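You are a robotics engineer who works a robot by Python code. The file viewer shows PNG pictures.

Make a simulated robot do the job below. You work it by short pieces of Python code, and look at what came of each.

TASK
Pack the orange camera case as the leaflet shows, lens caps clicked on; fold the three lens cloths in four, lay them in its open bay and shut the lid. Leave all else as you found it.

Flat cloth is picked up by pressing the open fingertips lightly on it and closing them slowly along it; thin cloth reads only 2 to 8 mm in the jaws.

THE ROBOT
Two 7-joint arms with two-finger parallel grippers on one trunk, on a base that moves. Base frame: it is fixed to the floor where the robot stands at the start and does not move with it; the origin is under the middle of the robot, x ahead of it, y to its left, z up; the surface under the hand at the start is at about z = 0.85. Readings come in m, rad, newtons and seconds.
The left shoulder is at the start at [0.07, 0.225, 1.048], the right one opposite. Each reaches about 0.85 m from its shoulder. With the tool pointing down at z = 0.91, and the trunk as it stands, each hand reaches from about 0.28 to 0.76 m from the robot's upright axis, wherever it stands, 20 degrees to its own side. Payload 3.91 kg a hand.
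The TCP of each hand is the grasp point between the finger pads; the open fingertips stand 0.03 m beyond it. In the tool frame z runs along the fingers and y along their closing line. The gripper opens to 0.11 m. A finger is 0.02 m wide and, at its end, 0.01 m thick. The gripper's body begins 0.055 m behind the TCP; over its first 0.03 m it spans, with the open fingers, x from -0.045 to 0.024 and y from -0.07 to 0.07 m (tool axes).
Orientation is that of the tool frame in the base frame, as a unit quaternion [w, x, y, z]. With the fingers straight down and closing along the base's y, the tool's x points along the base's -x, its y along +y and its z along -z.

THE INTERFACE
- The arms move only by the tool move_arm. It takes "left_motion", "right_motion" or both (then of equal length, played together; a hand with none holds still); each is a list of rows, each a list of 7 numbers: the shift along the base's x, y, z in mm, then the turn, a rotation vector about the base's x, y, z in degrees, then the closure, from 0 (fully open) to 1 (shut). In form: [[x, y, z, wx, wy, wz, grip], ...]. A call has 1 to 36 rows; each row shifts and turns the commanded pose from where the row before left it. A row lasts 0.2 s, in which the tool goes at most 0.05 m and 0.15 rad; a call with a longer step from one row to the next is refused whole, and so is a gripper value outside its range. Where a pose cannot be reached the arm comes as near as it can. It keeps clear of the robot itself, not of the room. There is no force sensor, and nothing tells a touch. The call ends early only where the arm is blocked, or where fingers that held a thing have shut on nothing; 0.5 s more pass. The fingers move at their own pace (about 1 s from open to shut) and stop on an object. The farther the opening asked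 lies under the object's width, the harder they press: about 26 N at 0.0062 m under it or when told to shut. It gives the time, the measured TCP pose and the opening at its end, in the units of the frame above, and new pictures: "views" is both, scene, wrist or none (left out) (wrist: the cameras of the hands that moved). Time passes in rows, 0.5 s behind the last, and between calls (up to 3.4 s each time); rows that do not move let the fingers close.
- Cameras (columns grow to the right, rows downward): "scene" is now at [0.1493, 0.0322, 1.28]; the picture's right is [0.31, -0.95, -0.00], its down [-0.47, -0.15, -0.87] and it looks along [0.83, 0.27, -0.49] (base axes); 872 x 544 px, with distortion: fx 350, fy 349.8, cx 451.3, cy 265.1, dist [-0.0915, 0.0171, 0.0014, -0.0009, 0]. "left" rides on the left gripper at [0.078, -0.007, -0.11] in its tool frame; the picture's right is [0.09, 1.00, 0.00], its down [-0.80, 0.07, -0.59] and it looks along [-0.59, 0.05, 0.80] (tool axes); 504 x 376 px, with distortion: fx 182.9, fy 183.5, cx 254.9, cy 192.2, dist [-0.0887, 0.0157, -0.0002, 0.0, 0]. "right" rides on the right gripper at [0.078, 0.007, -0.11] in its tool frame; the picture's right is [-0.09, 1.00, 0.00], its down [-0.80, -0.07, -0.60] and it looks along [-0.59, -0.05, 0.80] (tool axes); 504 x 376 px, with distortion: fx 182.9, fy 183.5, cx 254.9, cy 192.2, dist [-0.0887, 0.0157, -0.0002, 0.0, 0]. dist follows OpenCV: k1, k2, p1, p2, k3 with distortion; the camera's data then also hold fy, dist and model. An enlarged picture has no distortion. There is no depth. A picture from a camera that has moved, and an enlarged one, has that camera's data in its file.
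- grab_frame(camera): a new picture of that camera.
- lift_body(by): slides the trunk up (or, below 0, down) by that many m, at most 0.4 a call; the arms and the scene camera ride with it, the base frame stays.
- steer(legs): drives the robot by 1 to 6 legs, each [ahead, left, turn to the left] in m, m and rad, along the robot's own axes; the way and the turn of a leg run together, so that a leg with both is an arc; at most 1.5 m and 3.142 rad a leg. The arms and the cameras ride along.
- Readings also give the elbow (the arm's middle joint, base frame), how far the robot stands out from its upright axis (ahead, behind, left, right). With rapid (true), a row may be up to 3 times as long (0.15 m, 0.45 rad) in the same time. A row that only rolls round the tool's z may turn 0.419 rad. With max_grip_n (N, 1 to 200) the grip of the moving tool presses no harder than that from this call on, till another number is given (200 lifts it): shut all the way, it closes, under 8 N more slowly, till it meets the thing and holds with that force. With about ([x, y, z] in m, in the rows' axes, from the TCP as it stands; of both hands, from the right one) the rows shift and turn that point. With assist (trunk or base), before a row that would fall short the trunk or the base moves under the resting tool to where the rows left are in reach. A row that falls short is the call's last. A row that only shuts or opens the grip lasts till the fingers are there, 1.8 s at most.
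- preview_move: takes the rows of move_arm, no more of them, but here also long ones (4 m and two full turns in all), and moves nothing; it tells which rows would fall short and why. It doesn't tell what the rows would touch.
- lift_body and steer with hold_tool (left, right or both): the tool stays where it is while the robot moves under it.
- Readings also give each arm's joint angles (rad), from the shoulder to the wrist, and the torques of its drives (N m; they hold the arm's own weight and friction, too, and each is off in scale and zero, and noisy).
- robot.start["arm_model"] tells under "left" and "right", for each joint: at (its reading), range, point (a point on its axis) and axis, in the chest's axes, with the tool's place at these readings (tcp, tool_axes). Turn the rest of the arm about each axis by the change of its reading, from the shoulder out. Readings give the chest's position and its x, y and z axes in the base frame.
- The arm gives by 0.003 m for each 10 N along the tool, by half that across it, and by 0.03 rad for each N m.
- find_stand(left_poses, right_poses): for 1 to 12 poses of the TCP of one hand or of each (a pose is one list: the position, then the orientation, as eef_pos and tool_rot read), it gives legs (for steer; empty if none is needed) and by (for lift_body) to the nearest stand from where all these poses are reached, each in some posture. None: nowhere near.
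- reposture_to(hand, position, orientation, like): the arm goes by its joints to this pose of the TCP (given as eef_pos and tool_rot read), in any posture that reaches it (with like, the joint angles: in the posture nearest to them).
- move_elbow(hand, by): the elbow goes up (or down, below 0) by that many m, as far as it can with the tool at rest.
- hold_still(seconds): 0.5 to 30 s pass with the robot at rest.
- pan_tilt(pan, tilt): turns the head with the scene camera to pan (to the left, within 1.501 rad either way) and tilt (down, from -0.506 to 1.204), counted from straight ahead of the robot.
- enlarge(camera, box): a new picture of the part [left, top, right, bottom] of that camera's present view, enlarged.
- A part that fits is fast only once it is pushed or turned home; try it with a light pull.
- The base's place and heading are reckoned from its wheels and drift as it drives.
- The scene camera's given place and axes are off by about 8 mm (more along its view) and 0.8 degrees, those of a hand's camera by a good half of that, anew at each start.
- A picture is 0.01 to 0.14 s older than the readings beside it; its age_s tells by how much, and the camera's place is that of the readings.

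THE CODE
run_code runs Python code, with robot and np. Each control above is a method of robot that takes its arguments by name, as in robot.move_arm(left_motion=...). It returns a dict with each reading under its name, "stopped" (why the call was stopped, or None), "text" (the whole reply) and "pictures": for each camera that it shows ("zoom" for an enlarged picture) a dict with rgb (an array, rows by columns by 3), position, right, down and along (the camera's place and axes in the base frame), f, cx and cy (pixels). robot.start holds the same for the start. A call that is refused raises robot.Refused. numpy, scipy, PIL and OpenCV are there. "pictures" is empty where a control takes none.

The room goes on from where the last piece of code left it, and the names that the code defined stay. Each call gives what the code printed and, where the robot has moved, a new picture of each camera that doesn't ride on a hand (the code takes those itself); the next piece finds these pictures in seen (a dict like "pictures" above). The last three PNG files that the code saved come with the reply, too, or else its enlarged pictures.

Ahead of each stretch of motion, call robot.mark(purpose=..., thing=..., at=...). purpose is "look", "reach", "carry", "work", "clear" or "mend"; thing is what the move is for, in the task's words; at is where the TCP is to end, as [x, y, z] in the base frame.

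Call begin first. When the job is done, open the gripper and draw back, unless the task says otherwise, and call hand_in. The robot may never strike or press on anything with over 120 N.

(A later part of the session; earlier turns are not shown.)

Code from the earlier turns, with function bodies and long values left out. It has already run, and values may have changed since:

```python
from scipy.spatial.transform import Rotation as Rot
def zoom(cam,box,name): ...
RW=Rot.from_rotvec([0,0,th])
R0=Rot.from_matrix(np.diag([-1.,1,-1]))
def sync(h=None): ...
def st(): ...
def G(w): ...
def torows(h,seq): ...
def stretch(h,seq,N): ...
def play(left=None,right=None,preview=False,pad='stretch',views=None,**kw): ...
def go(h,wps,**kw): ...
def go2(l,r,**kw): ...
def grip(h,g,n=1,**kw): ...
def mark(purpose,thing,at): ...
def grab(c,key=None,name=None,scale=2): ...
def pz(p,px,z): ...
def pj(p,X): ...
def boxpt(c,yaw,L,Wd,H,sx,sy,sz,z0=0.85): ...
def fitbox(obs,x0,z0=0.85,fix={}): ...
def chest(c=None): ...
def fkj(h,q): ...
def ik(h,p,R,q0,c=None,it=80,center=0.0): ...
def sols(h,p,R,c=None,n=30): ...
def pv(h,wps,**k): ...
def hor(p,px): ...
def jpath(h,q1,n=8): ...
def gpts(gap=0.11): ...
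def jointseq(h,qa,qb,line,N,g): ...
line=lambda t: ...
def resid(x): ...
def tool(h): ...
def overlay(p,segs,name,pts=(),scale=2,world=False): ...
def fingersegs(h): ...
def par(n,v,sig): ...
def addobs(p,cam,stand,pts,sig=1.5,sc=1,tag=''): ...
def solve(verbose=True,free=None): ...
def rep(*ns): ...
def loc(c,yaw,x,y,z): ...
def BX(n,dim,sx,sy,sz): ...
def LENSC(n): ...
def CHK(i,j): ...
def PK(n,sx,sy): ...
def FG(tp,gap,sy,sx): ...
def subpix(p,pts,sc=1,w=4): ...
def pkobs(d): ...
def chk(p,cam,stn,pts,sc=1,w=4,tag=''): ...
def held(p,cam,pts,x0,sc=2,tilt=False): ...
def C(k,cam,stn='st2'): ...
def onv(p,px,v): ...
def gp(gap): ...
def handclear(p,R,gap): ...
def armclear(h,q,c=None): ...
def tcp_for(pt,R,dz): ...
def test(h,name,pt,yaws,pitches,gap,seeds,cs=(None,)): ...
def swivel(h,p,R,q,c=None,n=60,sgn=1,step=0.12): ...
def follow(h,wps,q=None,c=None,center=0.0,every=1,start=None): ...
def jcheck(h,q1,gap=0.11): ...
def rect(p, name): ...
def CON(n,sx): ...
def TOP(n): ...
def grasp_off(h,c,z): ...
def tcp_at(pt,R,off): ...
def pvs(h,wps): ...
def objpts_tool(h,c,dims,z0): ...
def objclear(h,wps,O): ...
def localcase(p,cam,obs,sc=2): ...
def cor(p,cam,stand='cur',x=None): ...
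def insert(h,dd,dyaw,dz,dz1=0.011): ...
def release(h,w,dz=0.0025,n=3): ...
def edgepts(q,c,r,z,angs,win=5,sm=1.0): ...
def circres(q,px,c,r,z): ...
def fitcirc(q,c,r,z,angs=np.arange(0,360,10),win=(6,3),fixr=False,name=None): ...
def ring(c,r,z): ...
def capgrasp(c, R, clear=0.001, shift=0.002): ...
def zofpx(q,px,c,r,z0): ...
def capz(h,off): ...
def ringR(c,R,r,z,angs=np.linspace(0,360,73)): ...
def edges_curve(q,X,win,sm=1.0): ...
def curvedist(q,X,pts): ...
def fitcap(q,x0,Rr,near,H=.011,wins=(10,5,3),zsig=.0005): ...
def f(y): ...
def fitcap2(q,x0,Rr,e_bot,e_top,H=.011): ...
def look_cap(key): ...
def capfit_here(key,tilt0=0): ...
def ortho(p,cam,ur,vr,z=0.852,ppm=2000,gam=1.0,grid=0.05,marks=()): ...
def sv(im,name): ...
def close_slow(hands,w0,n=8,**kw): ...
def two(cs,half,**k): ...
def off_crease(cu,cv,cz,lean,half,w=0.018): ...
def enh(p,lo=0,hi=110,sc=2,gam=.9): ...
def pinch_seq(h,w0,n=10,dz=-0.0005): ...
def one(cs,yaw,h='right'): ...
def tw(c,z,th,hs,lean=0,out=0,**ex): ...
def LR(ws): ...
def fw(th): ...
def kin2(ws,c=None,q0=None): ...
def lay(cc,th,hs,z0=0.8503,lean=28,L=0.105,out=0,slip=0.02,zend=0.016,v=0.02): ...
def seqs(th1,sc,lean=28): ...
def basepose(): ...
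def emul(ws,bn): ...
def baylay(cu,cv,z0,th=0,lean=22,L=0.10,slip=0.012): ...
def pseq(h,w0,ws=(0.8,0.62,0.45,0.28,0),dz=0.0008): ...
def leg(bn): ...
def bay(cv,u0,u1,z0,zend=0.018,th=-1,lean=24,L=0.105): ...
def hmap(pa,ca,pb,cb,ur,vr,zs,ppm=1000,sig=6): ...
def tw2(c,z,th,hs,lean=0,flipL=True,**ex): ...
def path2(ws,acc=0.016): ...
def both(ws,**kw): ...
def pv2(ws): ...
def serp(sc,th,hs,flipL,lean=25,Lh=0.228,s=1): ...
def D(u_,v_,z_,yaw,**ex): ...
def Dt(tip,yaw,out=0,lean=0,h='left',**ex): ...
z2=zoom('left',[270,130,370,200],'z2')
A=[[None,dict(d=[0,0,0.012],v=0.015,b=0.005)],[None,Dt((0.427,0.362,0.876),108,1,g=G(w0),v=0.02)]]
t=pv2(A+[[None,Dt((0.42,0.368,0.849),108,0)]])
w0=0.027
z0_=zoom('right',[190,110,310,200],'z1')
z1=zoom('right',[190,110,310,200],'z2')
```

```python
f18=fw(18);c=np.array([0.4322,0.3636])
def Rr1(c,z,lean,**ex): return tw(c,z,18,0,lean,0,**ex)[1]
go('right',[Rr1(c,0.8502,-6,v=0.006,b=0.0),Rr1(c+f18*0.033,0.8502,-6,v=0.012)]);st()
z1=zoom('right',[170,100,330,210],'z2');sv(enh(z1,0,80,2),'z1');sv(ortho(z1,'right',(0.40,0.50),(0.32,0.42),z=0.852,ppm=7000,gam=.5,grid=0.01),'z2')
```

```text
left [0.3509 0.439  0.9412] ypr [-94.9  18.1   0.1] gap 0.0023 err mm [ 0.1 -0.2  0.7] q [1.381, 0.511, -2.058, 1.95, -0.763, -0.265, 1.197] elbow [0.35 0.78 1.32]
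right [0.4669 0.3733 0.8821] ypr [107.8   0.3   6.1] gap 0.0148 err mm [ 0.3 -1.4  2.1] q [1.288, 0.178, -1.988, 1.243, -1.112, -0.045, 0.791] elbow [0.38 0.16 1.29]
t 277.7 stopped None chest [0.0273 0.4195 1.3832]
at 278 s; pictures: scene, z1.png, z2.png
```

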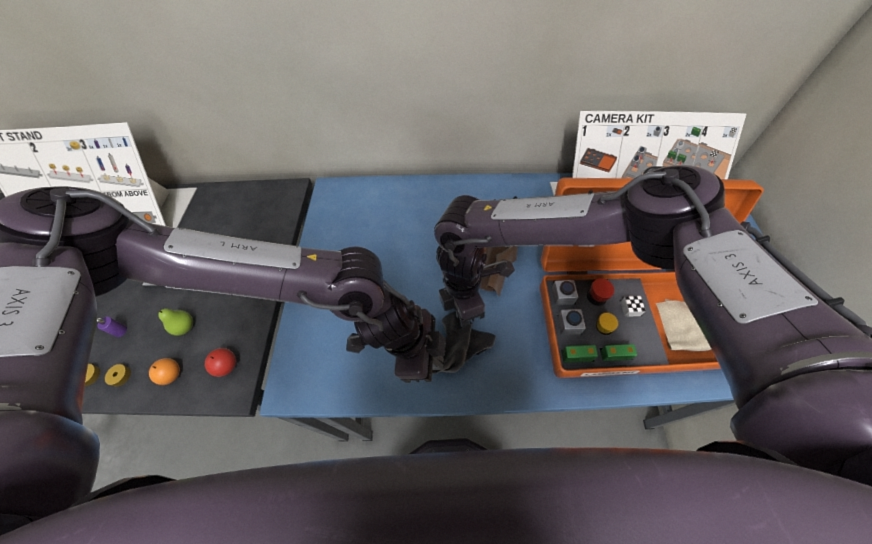

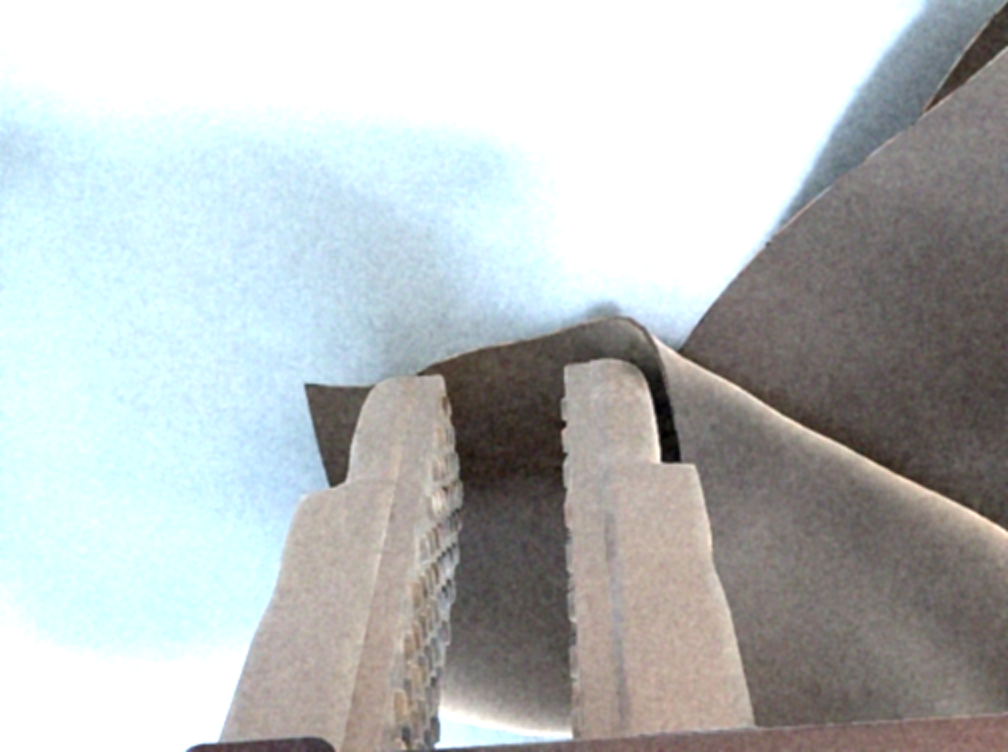

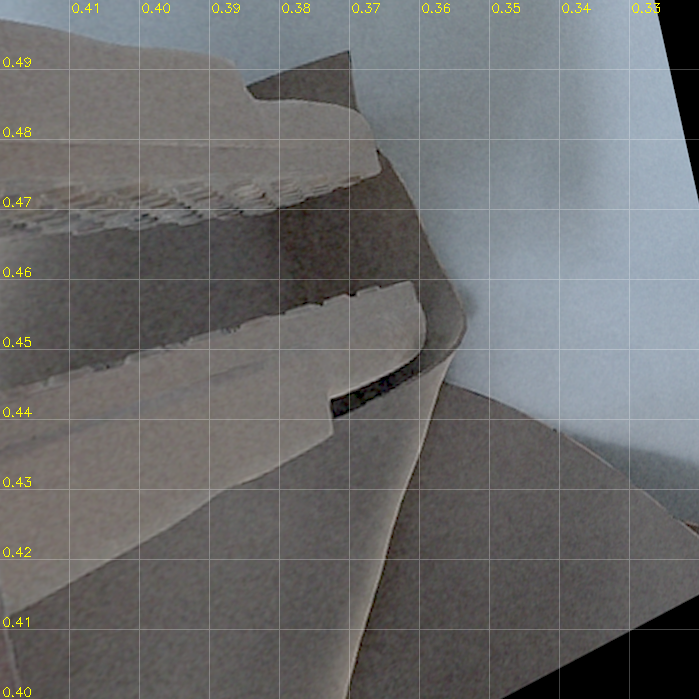

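```python
c1=c+f18*0.033;c3=c+f18*0.0415
go('right',[Rr1(c1+f18*0.001,0.8507,2,v=0.008,b=0.0),Rr1(c3,0.8507,2,g=G(0.029),v=0.004,b=0),Rr1(c3,0.8485,0,v=0.004)]);st()
z1=zoom('right',[190,110,310,200],'z2');sv(enh(z1,0,80,2),'z1');sv(ortho(z1,'right',(0.42,0.52),(0.32,0.42),z=0.852,ppm=7000,gam=.5,grid=0.01),'z2')
```

```text
left [0.351 0.439 0.941] ypr [-94.9  18.1   0.1] gap 0.0023 err mm [ 0.2 -0.2  0.5] q [1.381, 0.511, -2.058, 1.95, -0.763, -0.265, 1.197] elbow [0.35 0.78 1.32]
right [0.4724 0.374  0.8808] ypr [108.1   0.2   0.2] gap 0.0293 err mm [ 0.7 -2.4  2.3] q [1.3, 0.222, -2.012, 1.332, -1.025, -0.141, 0.817] elbow [0.38 0.15 1.3 ]
t 280.6 stopped None chest [0.0274 0.4195 1.3831]
at 281 s; pictures: scene, z1.png, z2.png
```

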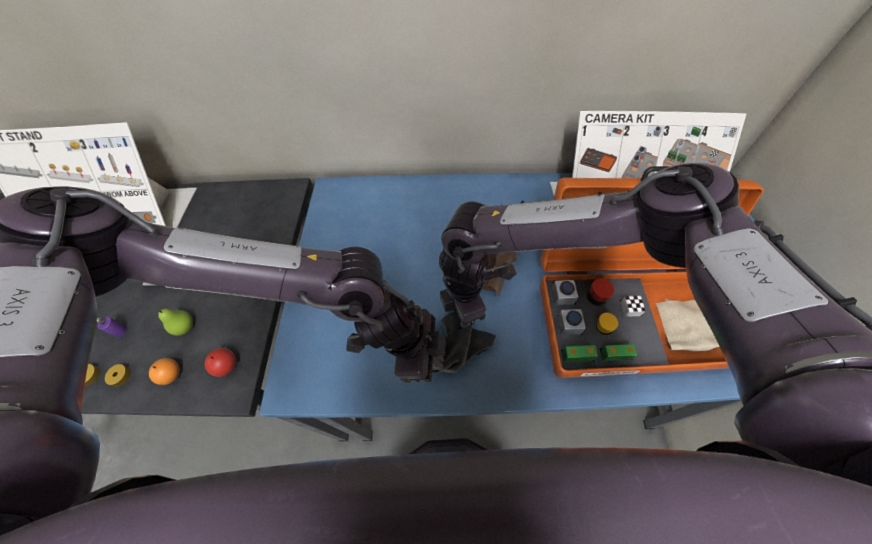

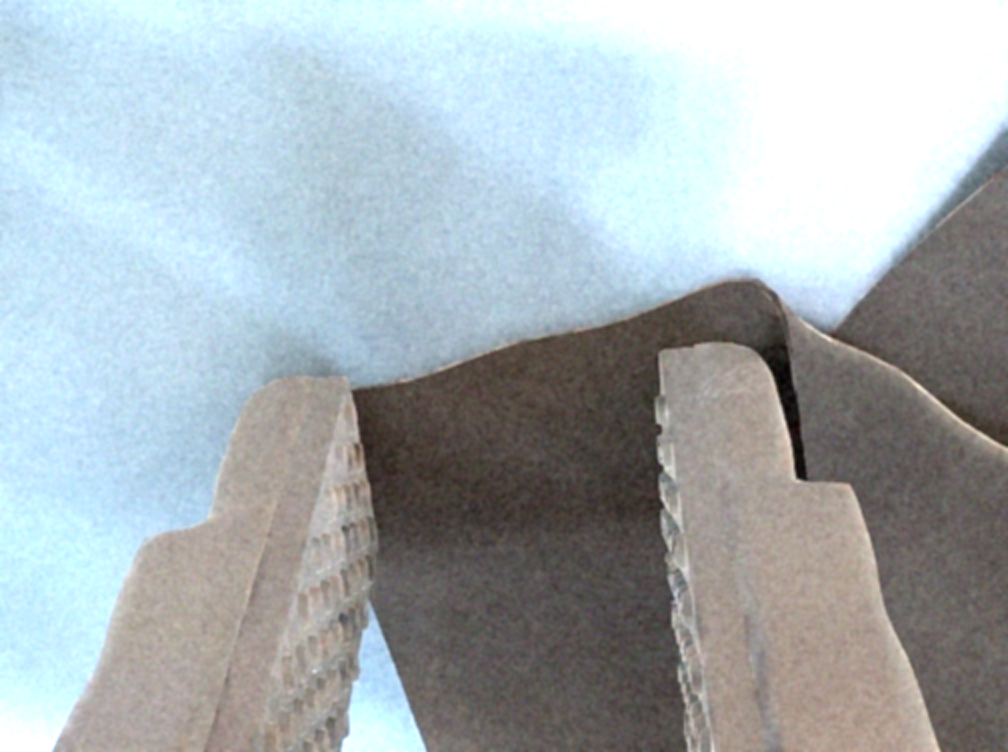

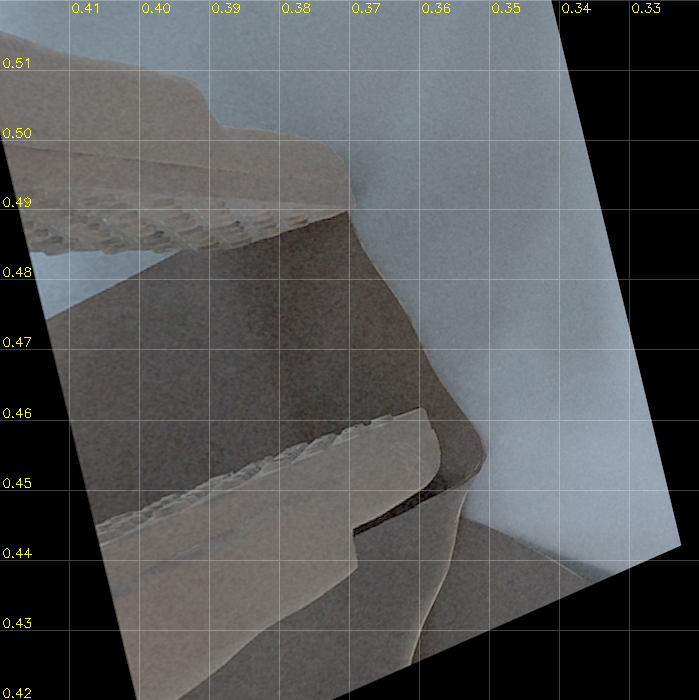

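```python
play(right=pseq('right',0.029,ws=(0.78,0.55),dz=0.0),max_grip_n=14)
z1=zoom('right',[190,110,310,200],'z1');sv(enh(z1,0,80,2),'z1')
play(right=pseq('right',0.029,ws=(0,),dz=0.0),max_grip_n=14);st()
z2=zoom('right',[190,110,310,200],'z2');sv(enh(z2,0,80,2),'z2')
```

```text
left [0.3511 0.4392 0.9411] ypr [-94.9  18.1   0.1] gap 0.0023 err mm [ 0.3 -0.   0.6] q [1.381, 0.511, -2.058, 1.95, -0.763, -0.265, 1.197] elbow [0.35 0.78 1.32]
right [0.4726 0.3743 0.8808] ypr [107.9   0.2   0.2] gap 0.0015 err mm [ 0.9 -2.1  2.3] q [1.299, 0.222, -2.011, 1.33, -1.025, -0.141, 0.819] elbow [0.38 0.15 1.3 ]
t 288.2 stopped None chest [0.0273 0.4196 1.3831]
at 288 s; pictures: scene, z1.png, z2.png
```

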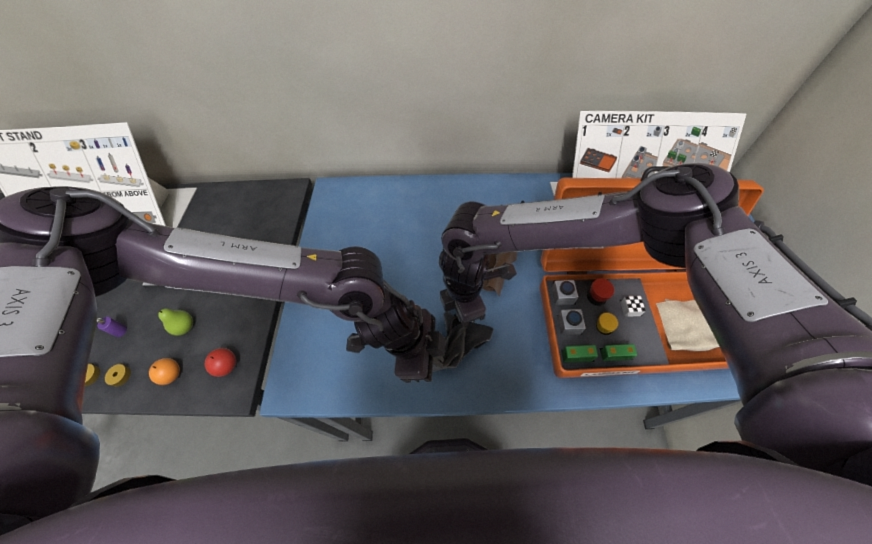

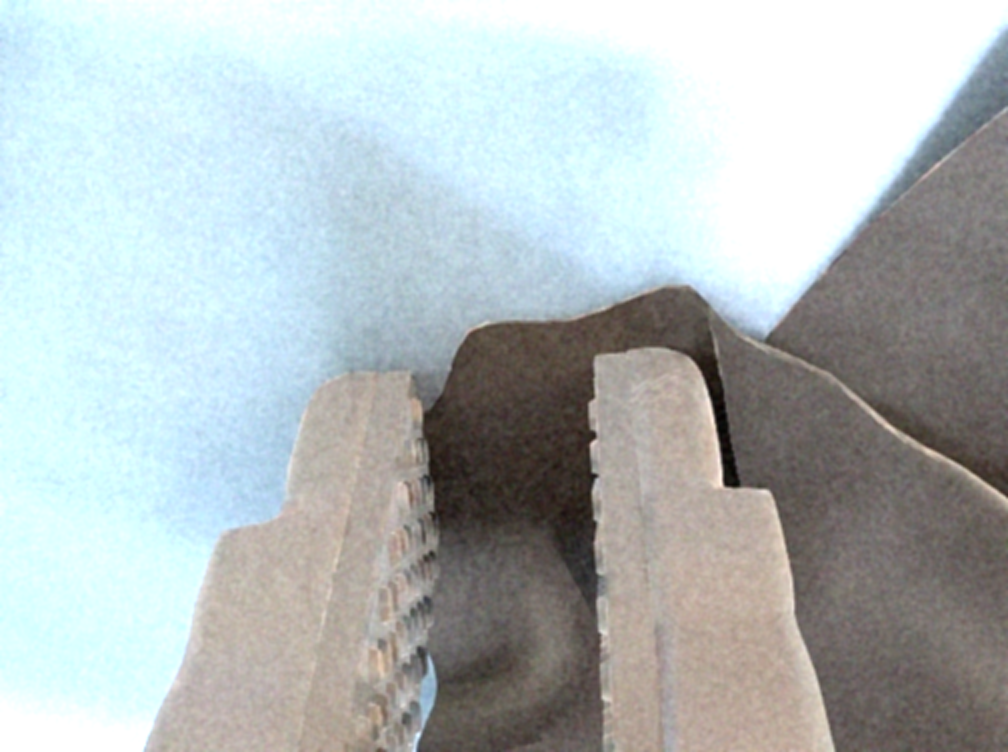

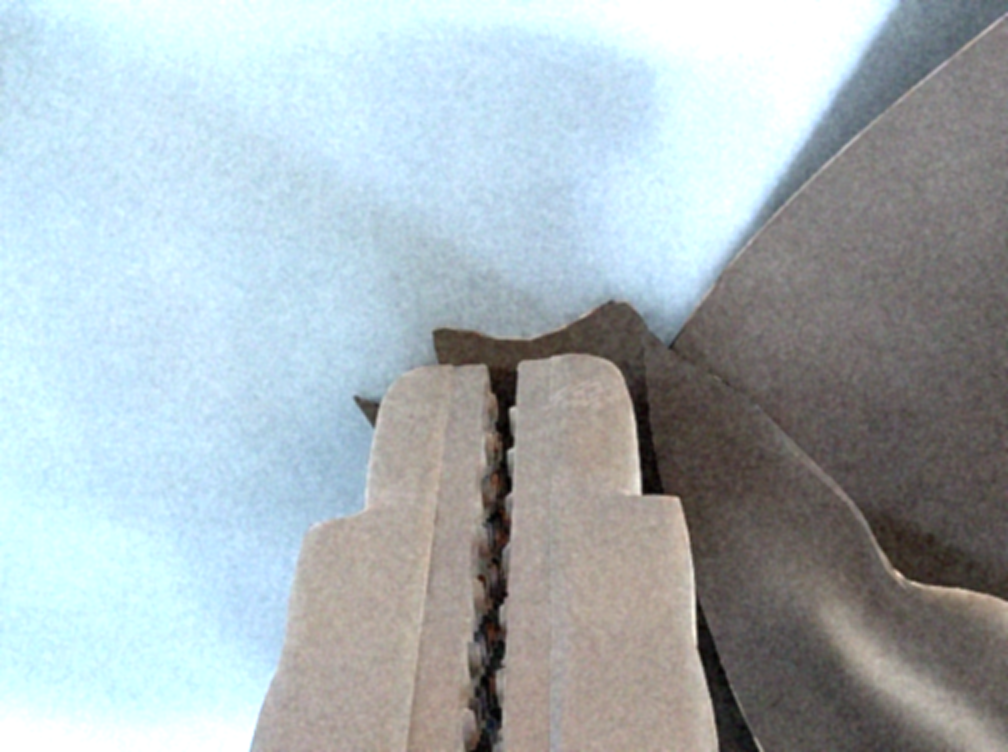

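```python
A=[[Dt((0.352,0.45,0.925),-97,14,v=0.02,b=0.02),Dt((0.47,0.378,0.90),110,0,v=0.02)],[Dt((0.37,0.52,0.97),-110,5,v=0.03),Dt((0.475,0.40,0.97),125,0)]]
t=pv2(A);print(t)
if 'every' in t:
    mark('mend','black lens cloth',A[-1][1]['p']);both(A);st()
    z1=zoom('scene',[380,270,520,410],'z1');sv(enh(z1,0,130,1.5),'z1')
    z2=zoom('right',[170,80,330,200],'z2');sv(enh(z2,0,90,2),'z2')
    z3=zoom('left',[180,80,340,200],'z3');sv(enh(z3,0,120,2),'z3')
```

```text
every row is in reach
left [0.3716 0.521  1.    ] ypr [-109.9    4.9    0.2] gap 0.0023 err mm [ 0.7 -1.5  0.1] q [1.635, 0.59, -2.082, 2.079, -1.047, -0.143, 1.07] elbow [0.35 0.8  1.39]
right [0.4754 0.3979 0.9992] ypr [125.    0.3  -0. ] gap 0.0015 err mm [ 0.4 -2.1 -0.8] q [1.539, 0.244, -1.92, 1.557, -1.21, -0.024, 0.707] elbow [0.39 0.14 1.37]
t 290.7 stopped None chest [0.0285 0.4199 1.3824]
at 291 s; pictures: scene, z1.png, z2.png, z3.png
```

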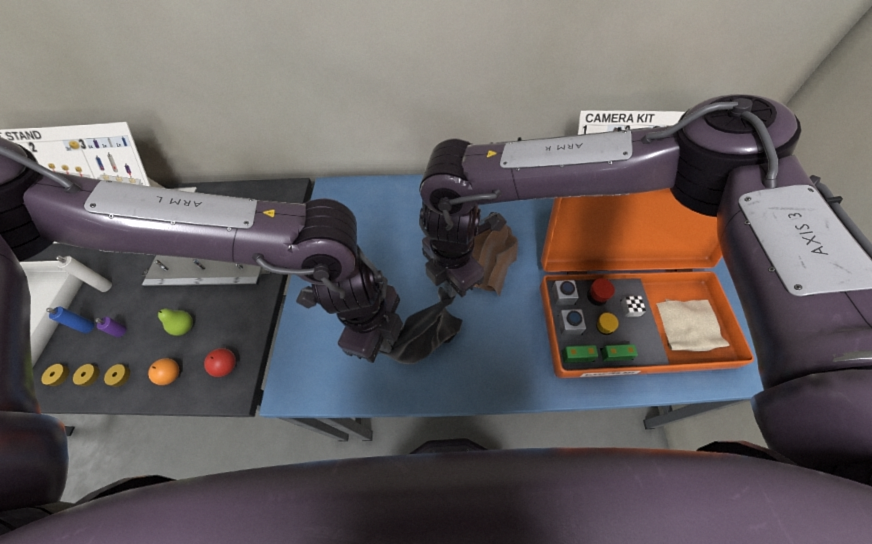

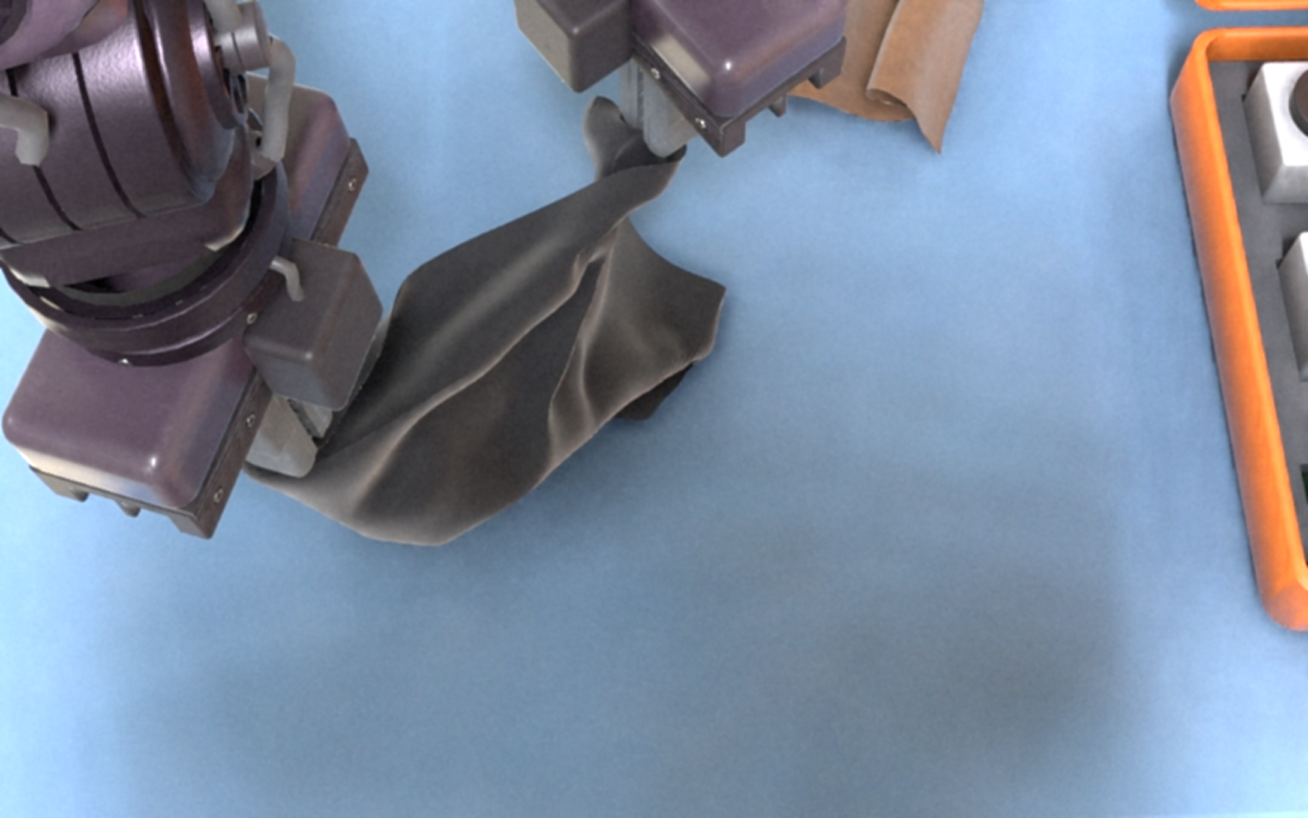

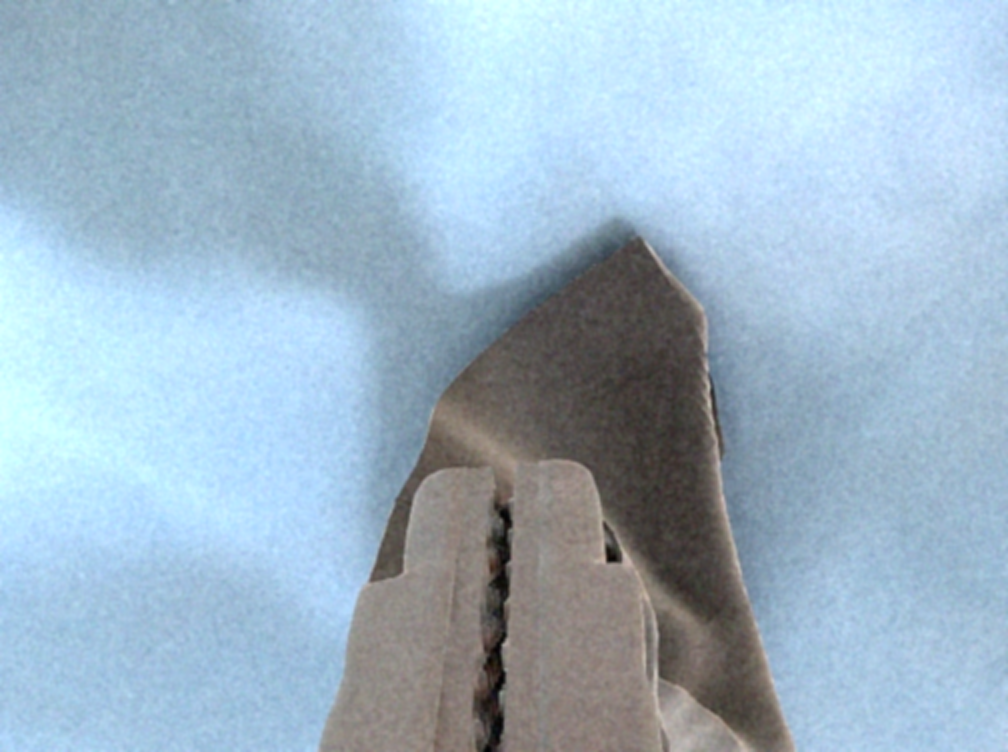

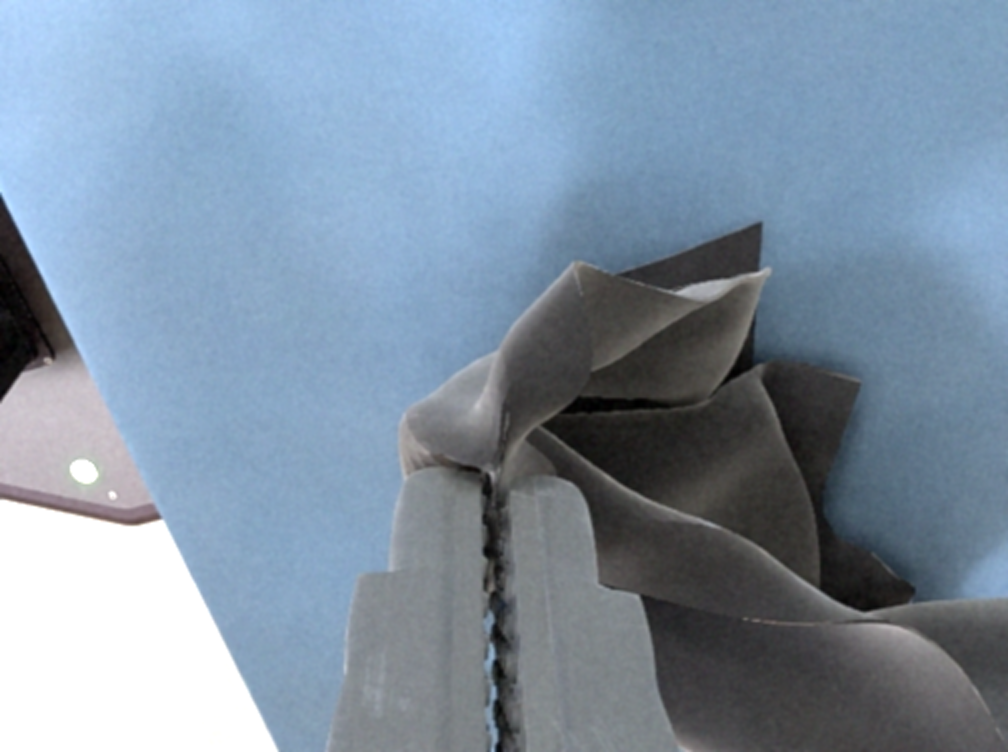

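```python
def tw3(c,z,th,hs,lean=0,yl=0,yr=0,**ex):
    w=tw(c,z,th,hs,lean,0,**ex)
    w[0]['R']=w[0]['R']*Rot.from_euler('z',-yl,degrees=True);w[1]['R']=w[1]['R']*Rot.from_euler('z',-yr,degrees=True)
    return w
a=tw3((0.42,0.49),1.1,40,0.0875,0,0,-90);print([np.round((RW.inv()*d['R']*R0.inv()).as_euler('zyx',degrees=True),1) for d in a])
A=[tw3((0.42,0.49),1.105,40,0.0875,0,0,-90,v=0.035)]
t=pv2(A);print(t)
if 'every' in t:
    mark('mend','black lens cloth',A[-1][1]['p']);both(A);st()
    z1=zoom('scene',[330,230,500,400],'z1');sv(enh(z1,0,130,1.5),'z1')
    z2=zoom('right',[130,60,370,240],'z2');sv(enh(z2,0,90,2),'z2')
    z3=zoom('left',[140,60,380,240],'z3');sv(enh(z3,0,120,2),'z3')
```

```text
[array([-50.,   0.,  -0.]), array([40.,  0., -0.])]
every row is in reach
left [0.3648 0.5554 1.1349] ypr [-50.1   0.    0.4] gap 0.0023 err mm [ 1.  -1.7 -0.1] q [2.054, 0.693, -2.011, 2.325, -1.239, 0.18, 2.272] elbow [0.31 0.82 1.49]
right [0.477  0.4203 1.1336] ypr [40.2  0.1  0.1] gap 0.0015 err mm [ 0.8 -2.7 -1.4] q [1.916, 0.194, -1.93, 1.674, -1.243, 0.302, 2.344] elbow [0.38 0.16 1.48]
t 294.4 stopped None chest [0.0279 0.42   1.3832]
at 295 s; pictures: scene, z1.png, z2.png, z3.png
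```

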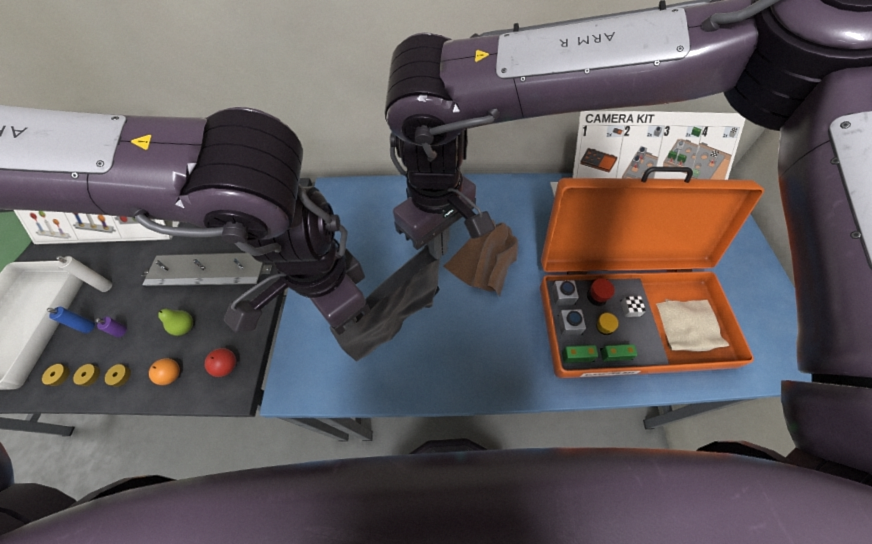

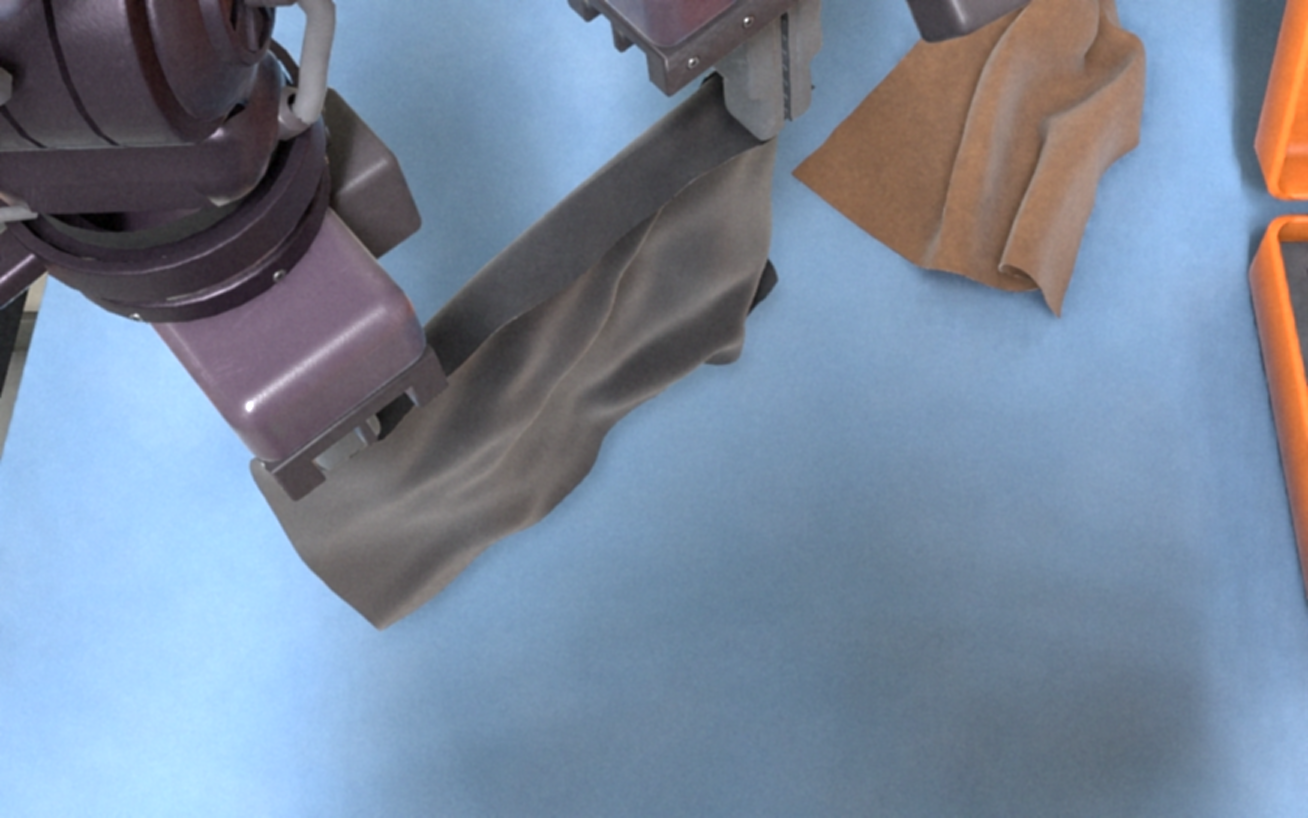

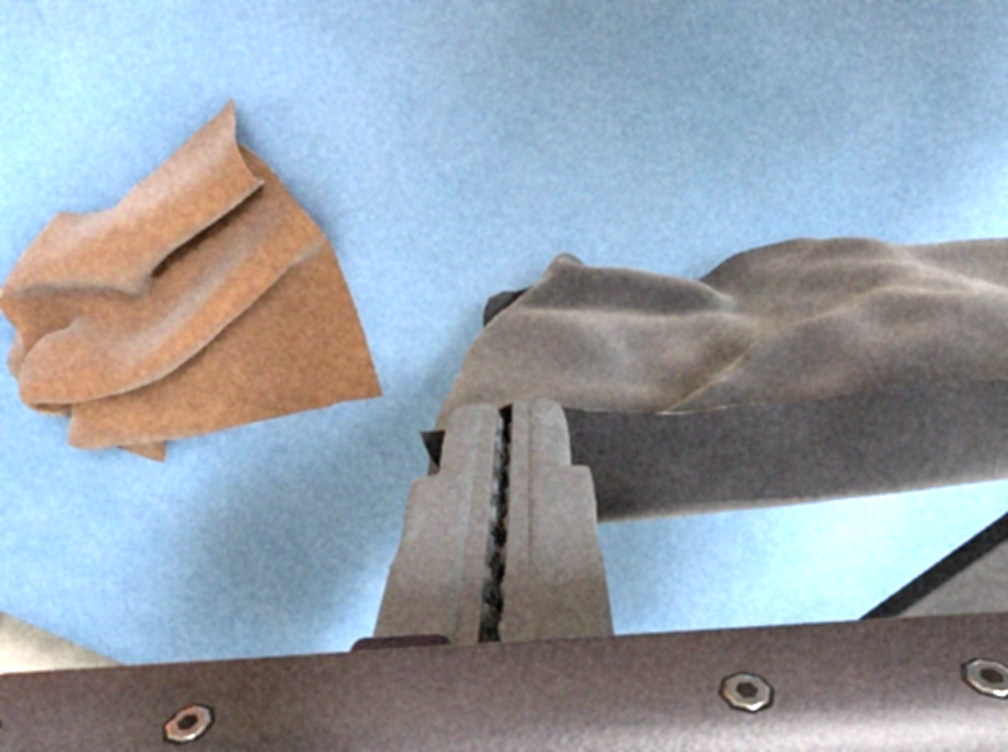

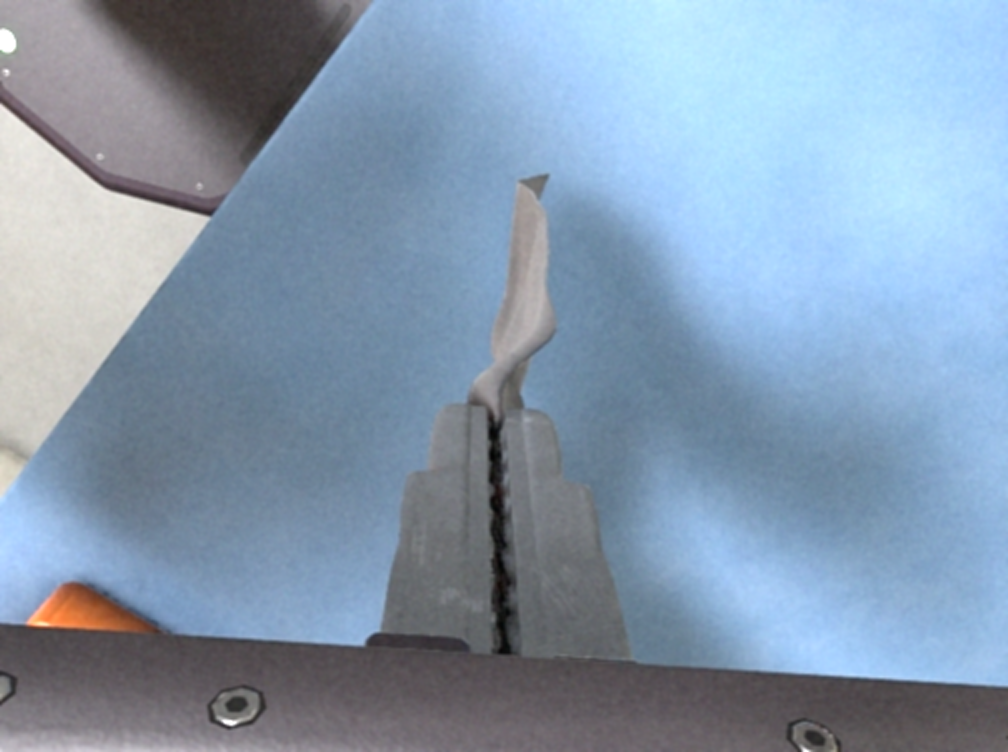

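```python
za=zoom('scene',[375,235,455,335],'z1');sv(enh(za,0,110,1.7),'z1')
zb=zoom('right',[230,80,470,230],'z2');sv(enh(zb,0,80,3),'z2')
zc=zoom('scene',[325,280,415,370],'z3');sv(enh(zc,0,110,1.7),'z3')
```

```text
at 295 s; pictures: z1.png, z2.png, z3.png
```

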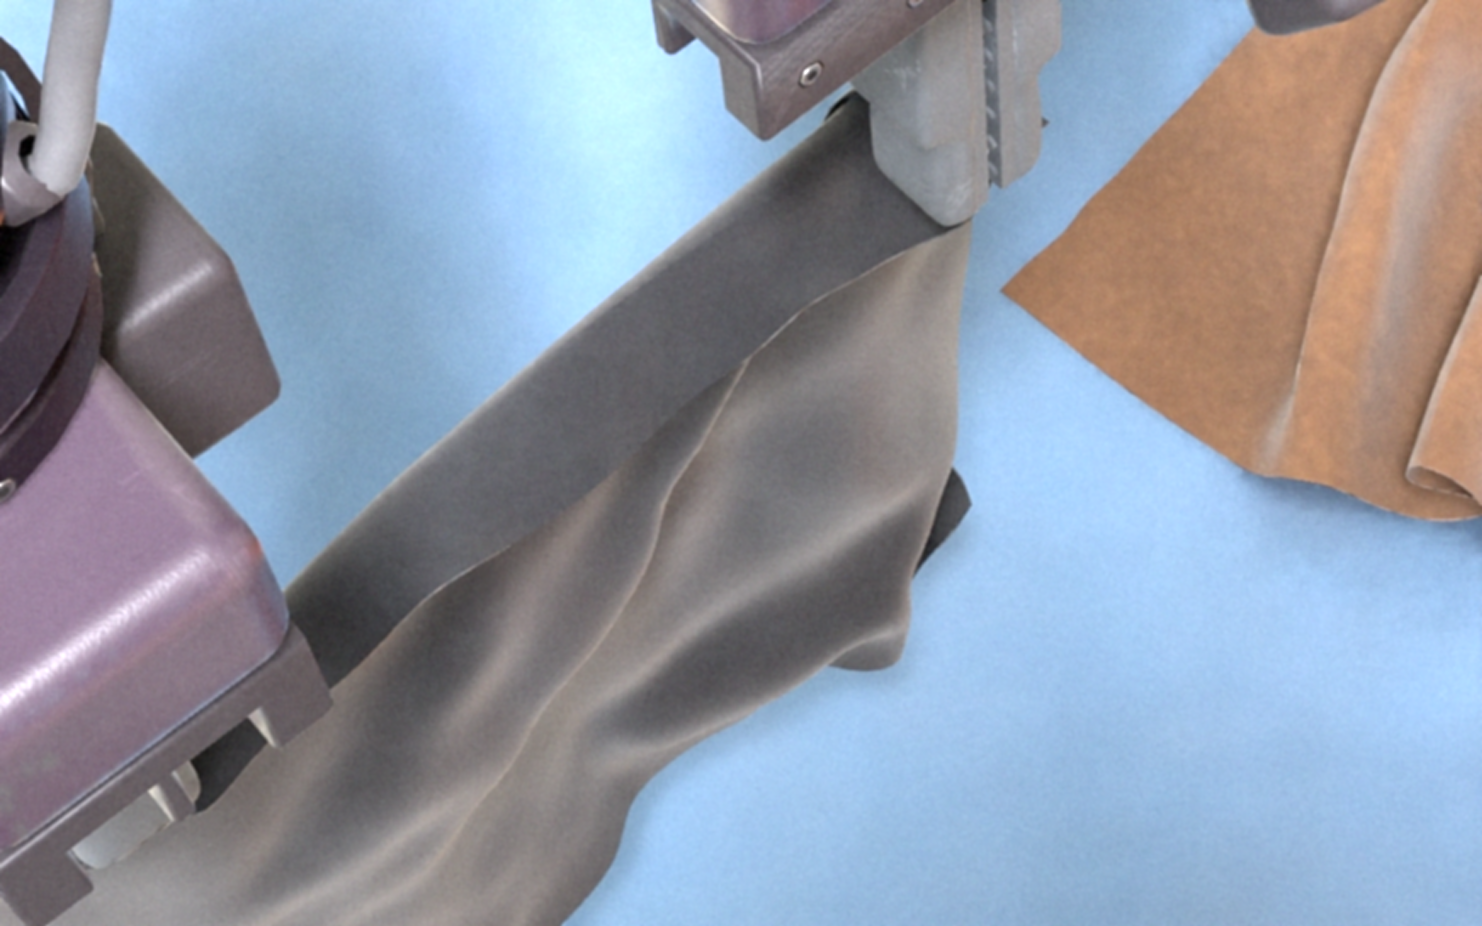

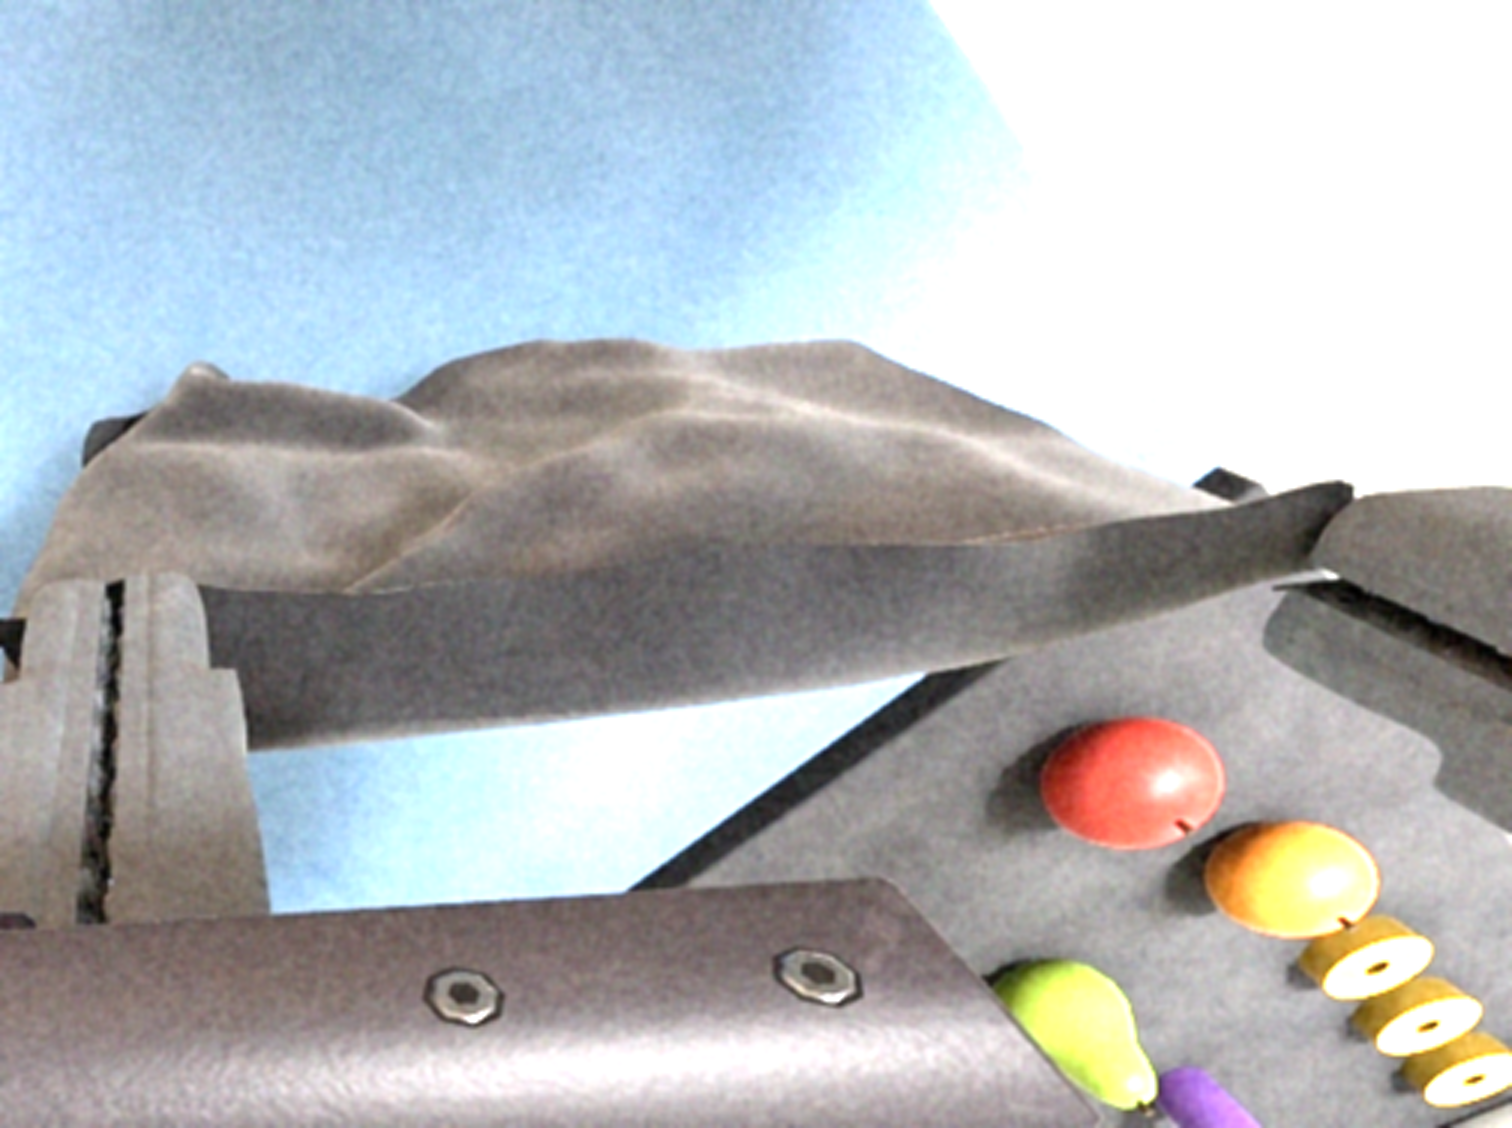

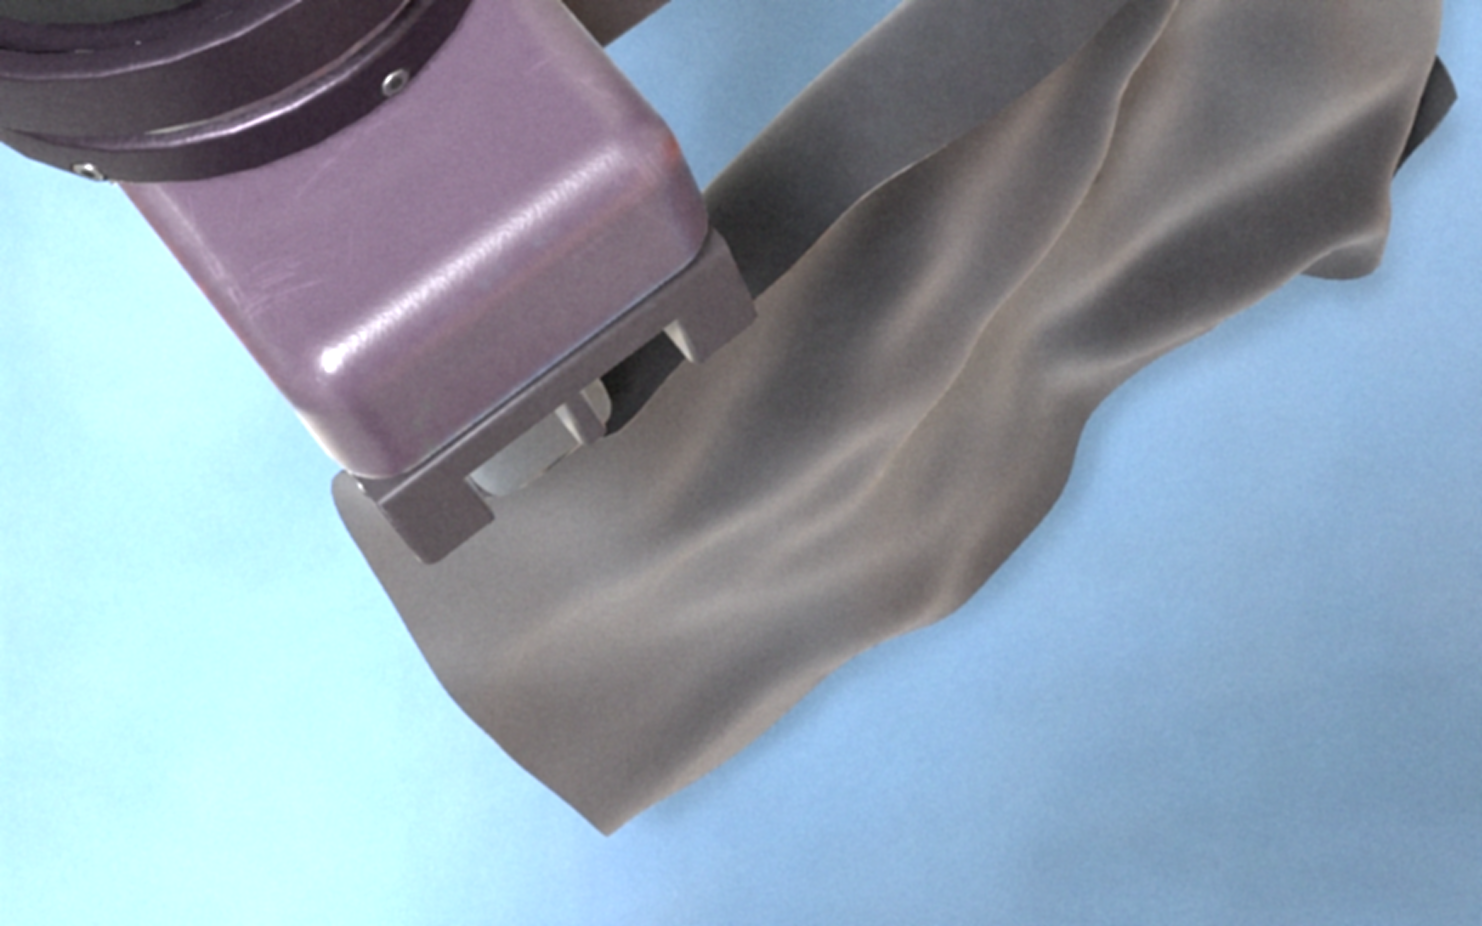

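```python
def flat(cen,th,hs,yl=0,yr=0,lean=15,Lh=0.235,drag=0.03):
    f=fw(th);S=np.array(cen)+f*(0.125+drag);z=0.8503
    return [tw3(S,z+Lh+0.008,th,hs,0,yl,yr,v=0.04,b=0.015),tw3(S-f*0.03,z+Lh-0.03,th,hs,0,yl,yr,v=0.028),tw3(S-f*0.125,z+0.12,th,hs,lean*0.3,yl,yr,v=0.028),tw3(S-f*0.205,z+0.045,th,hs,lean*0.7,yl,yr,v=0.025),tw3(S-f*(0.215+drag),z+0.012,th,hs,lean,yl,yr,v=0.02),tw3(S-f*(0.23+drag),z+0.008,th,hs,lean,yl,yr,v=0.02)]
for cen,th,yr,ln in(((0.44,0.555),15,-65,12),((0.44,0.545),15,-60,10),((0.44,0.54),10,-55,10),((0.445,0.54),20,-70,10)):
    print(cen,th,pv2(flat(cen,th,0.0885,0,yr,ln)))
```

```text
(0.44, 0.555) 15 right hand would fall short: row 7 (row 7: the arm would meet the robot's body @[0.61 0.51 1.12]
(0.44, 0.545) 15 right hand would fall short: row 7 (row 7: the arm would meet the robot's body @[0.61 0.5  1.12]
(0.44, 0.54) 10 every row is in reach
(0.445, 0.54) 20 right hand would fall short: row 7 (row 7: the arm would meet the robot's body @[0.62 0.51 1.12]
at 295 s; pictures: scene
```

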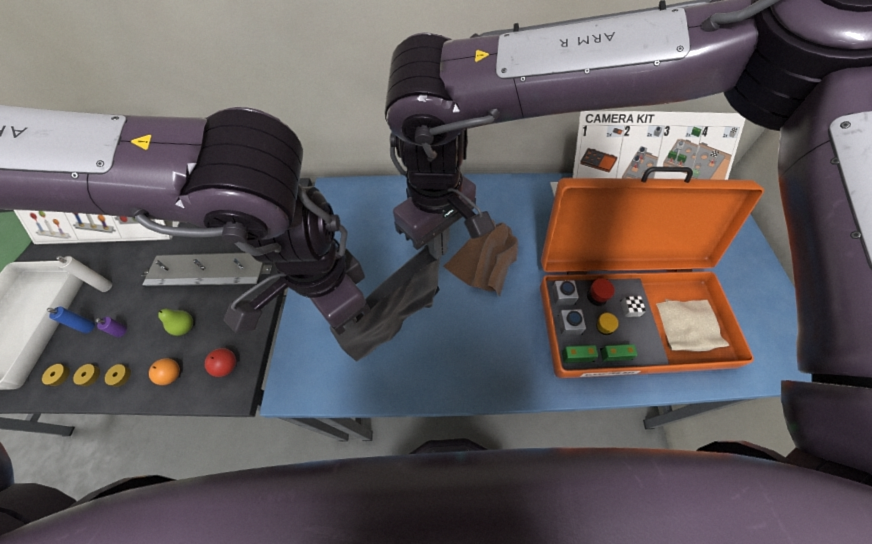

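```python
A=flat((0.435,0.54),10,0.0885,0,-55,10);t=pv2(A);print(t)
if 'every' in t:
    mark('mend','black lens cloth',A[-1][1]['p']);both(A);st()
    p=grab('scene');sv(ortho(p,'scene',(0.26,0.64),(0.36,0.74),z=0.853,ppm=2200,gam=.6),'z1')
    pl=grab('left');pr=grab('right');sv(np.hstack([enh(pl,0,140,1.5),enh(pr,0,110,1.5)]),'z2')
```

```text
every row is in reach
left [0.3114 0.6074 0.8871] ypr [-80.   -0.   10.1] gap 0.0023 err mm [ 0.3 -0.6 -0.7] q [1.251, 0.826, -2.204, 2.087, -0.785, -0.759, 1.237] elbow [0.29 0.85 1.3 ]
right [0.3424 0.4315 0.8864] ypr [45.3  8.3 -5.8] gap 0.0015 err mm [ 0.6 -2.3 -1.4] q [1.328, 0.073, -2.178, 1.744, -0.967, -0.518, 2.428] elbow [0.38 0.19 1.3 ]
t 300.3 stopped None chest [0.0273 0.421  1.383 ]
at 300 s; pictures: scene, z1.png, z2.png
```

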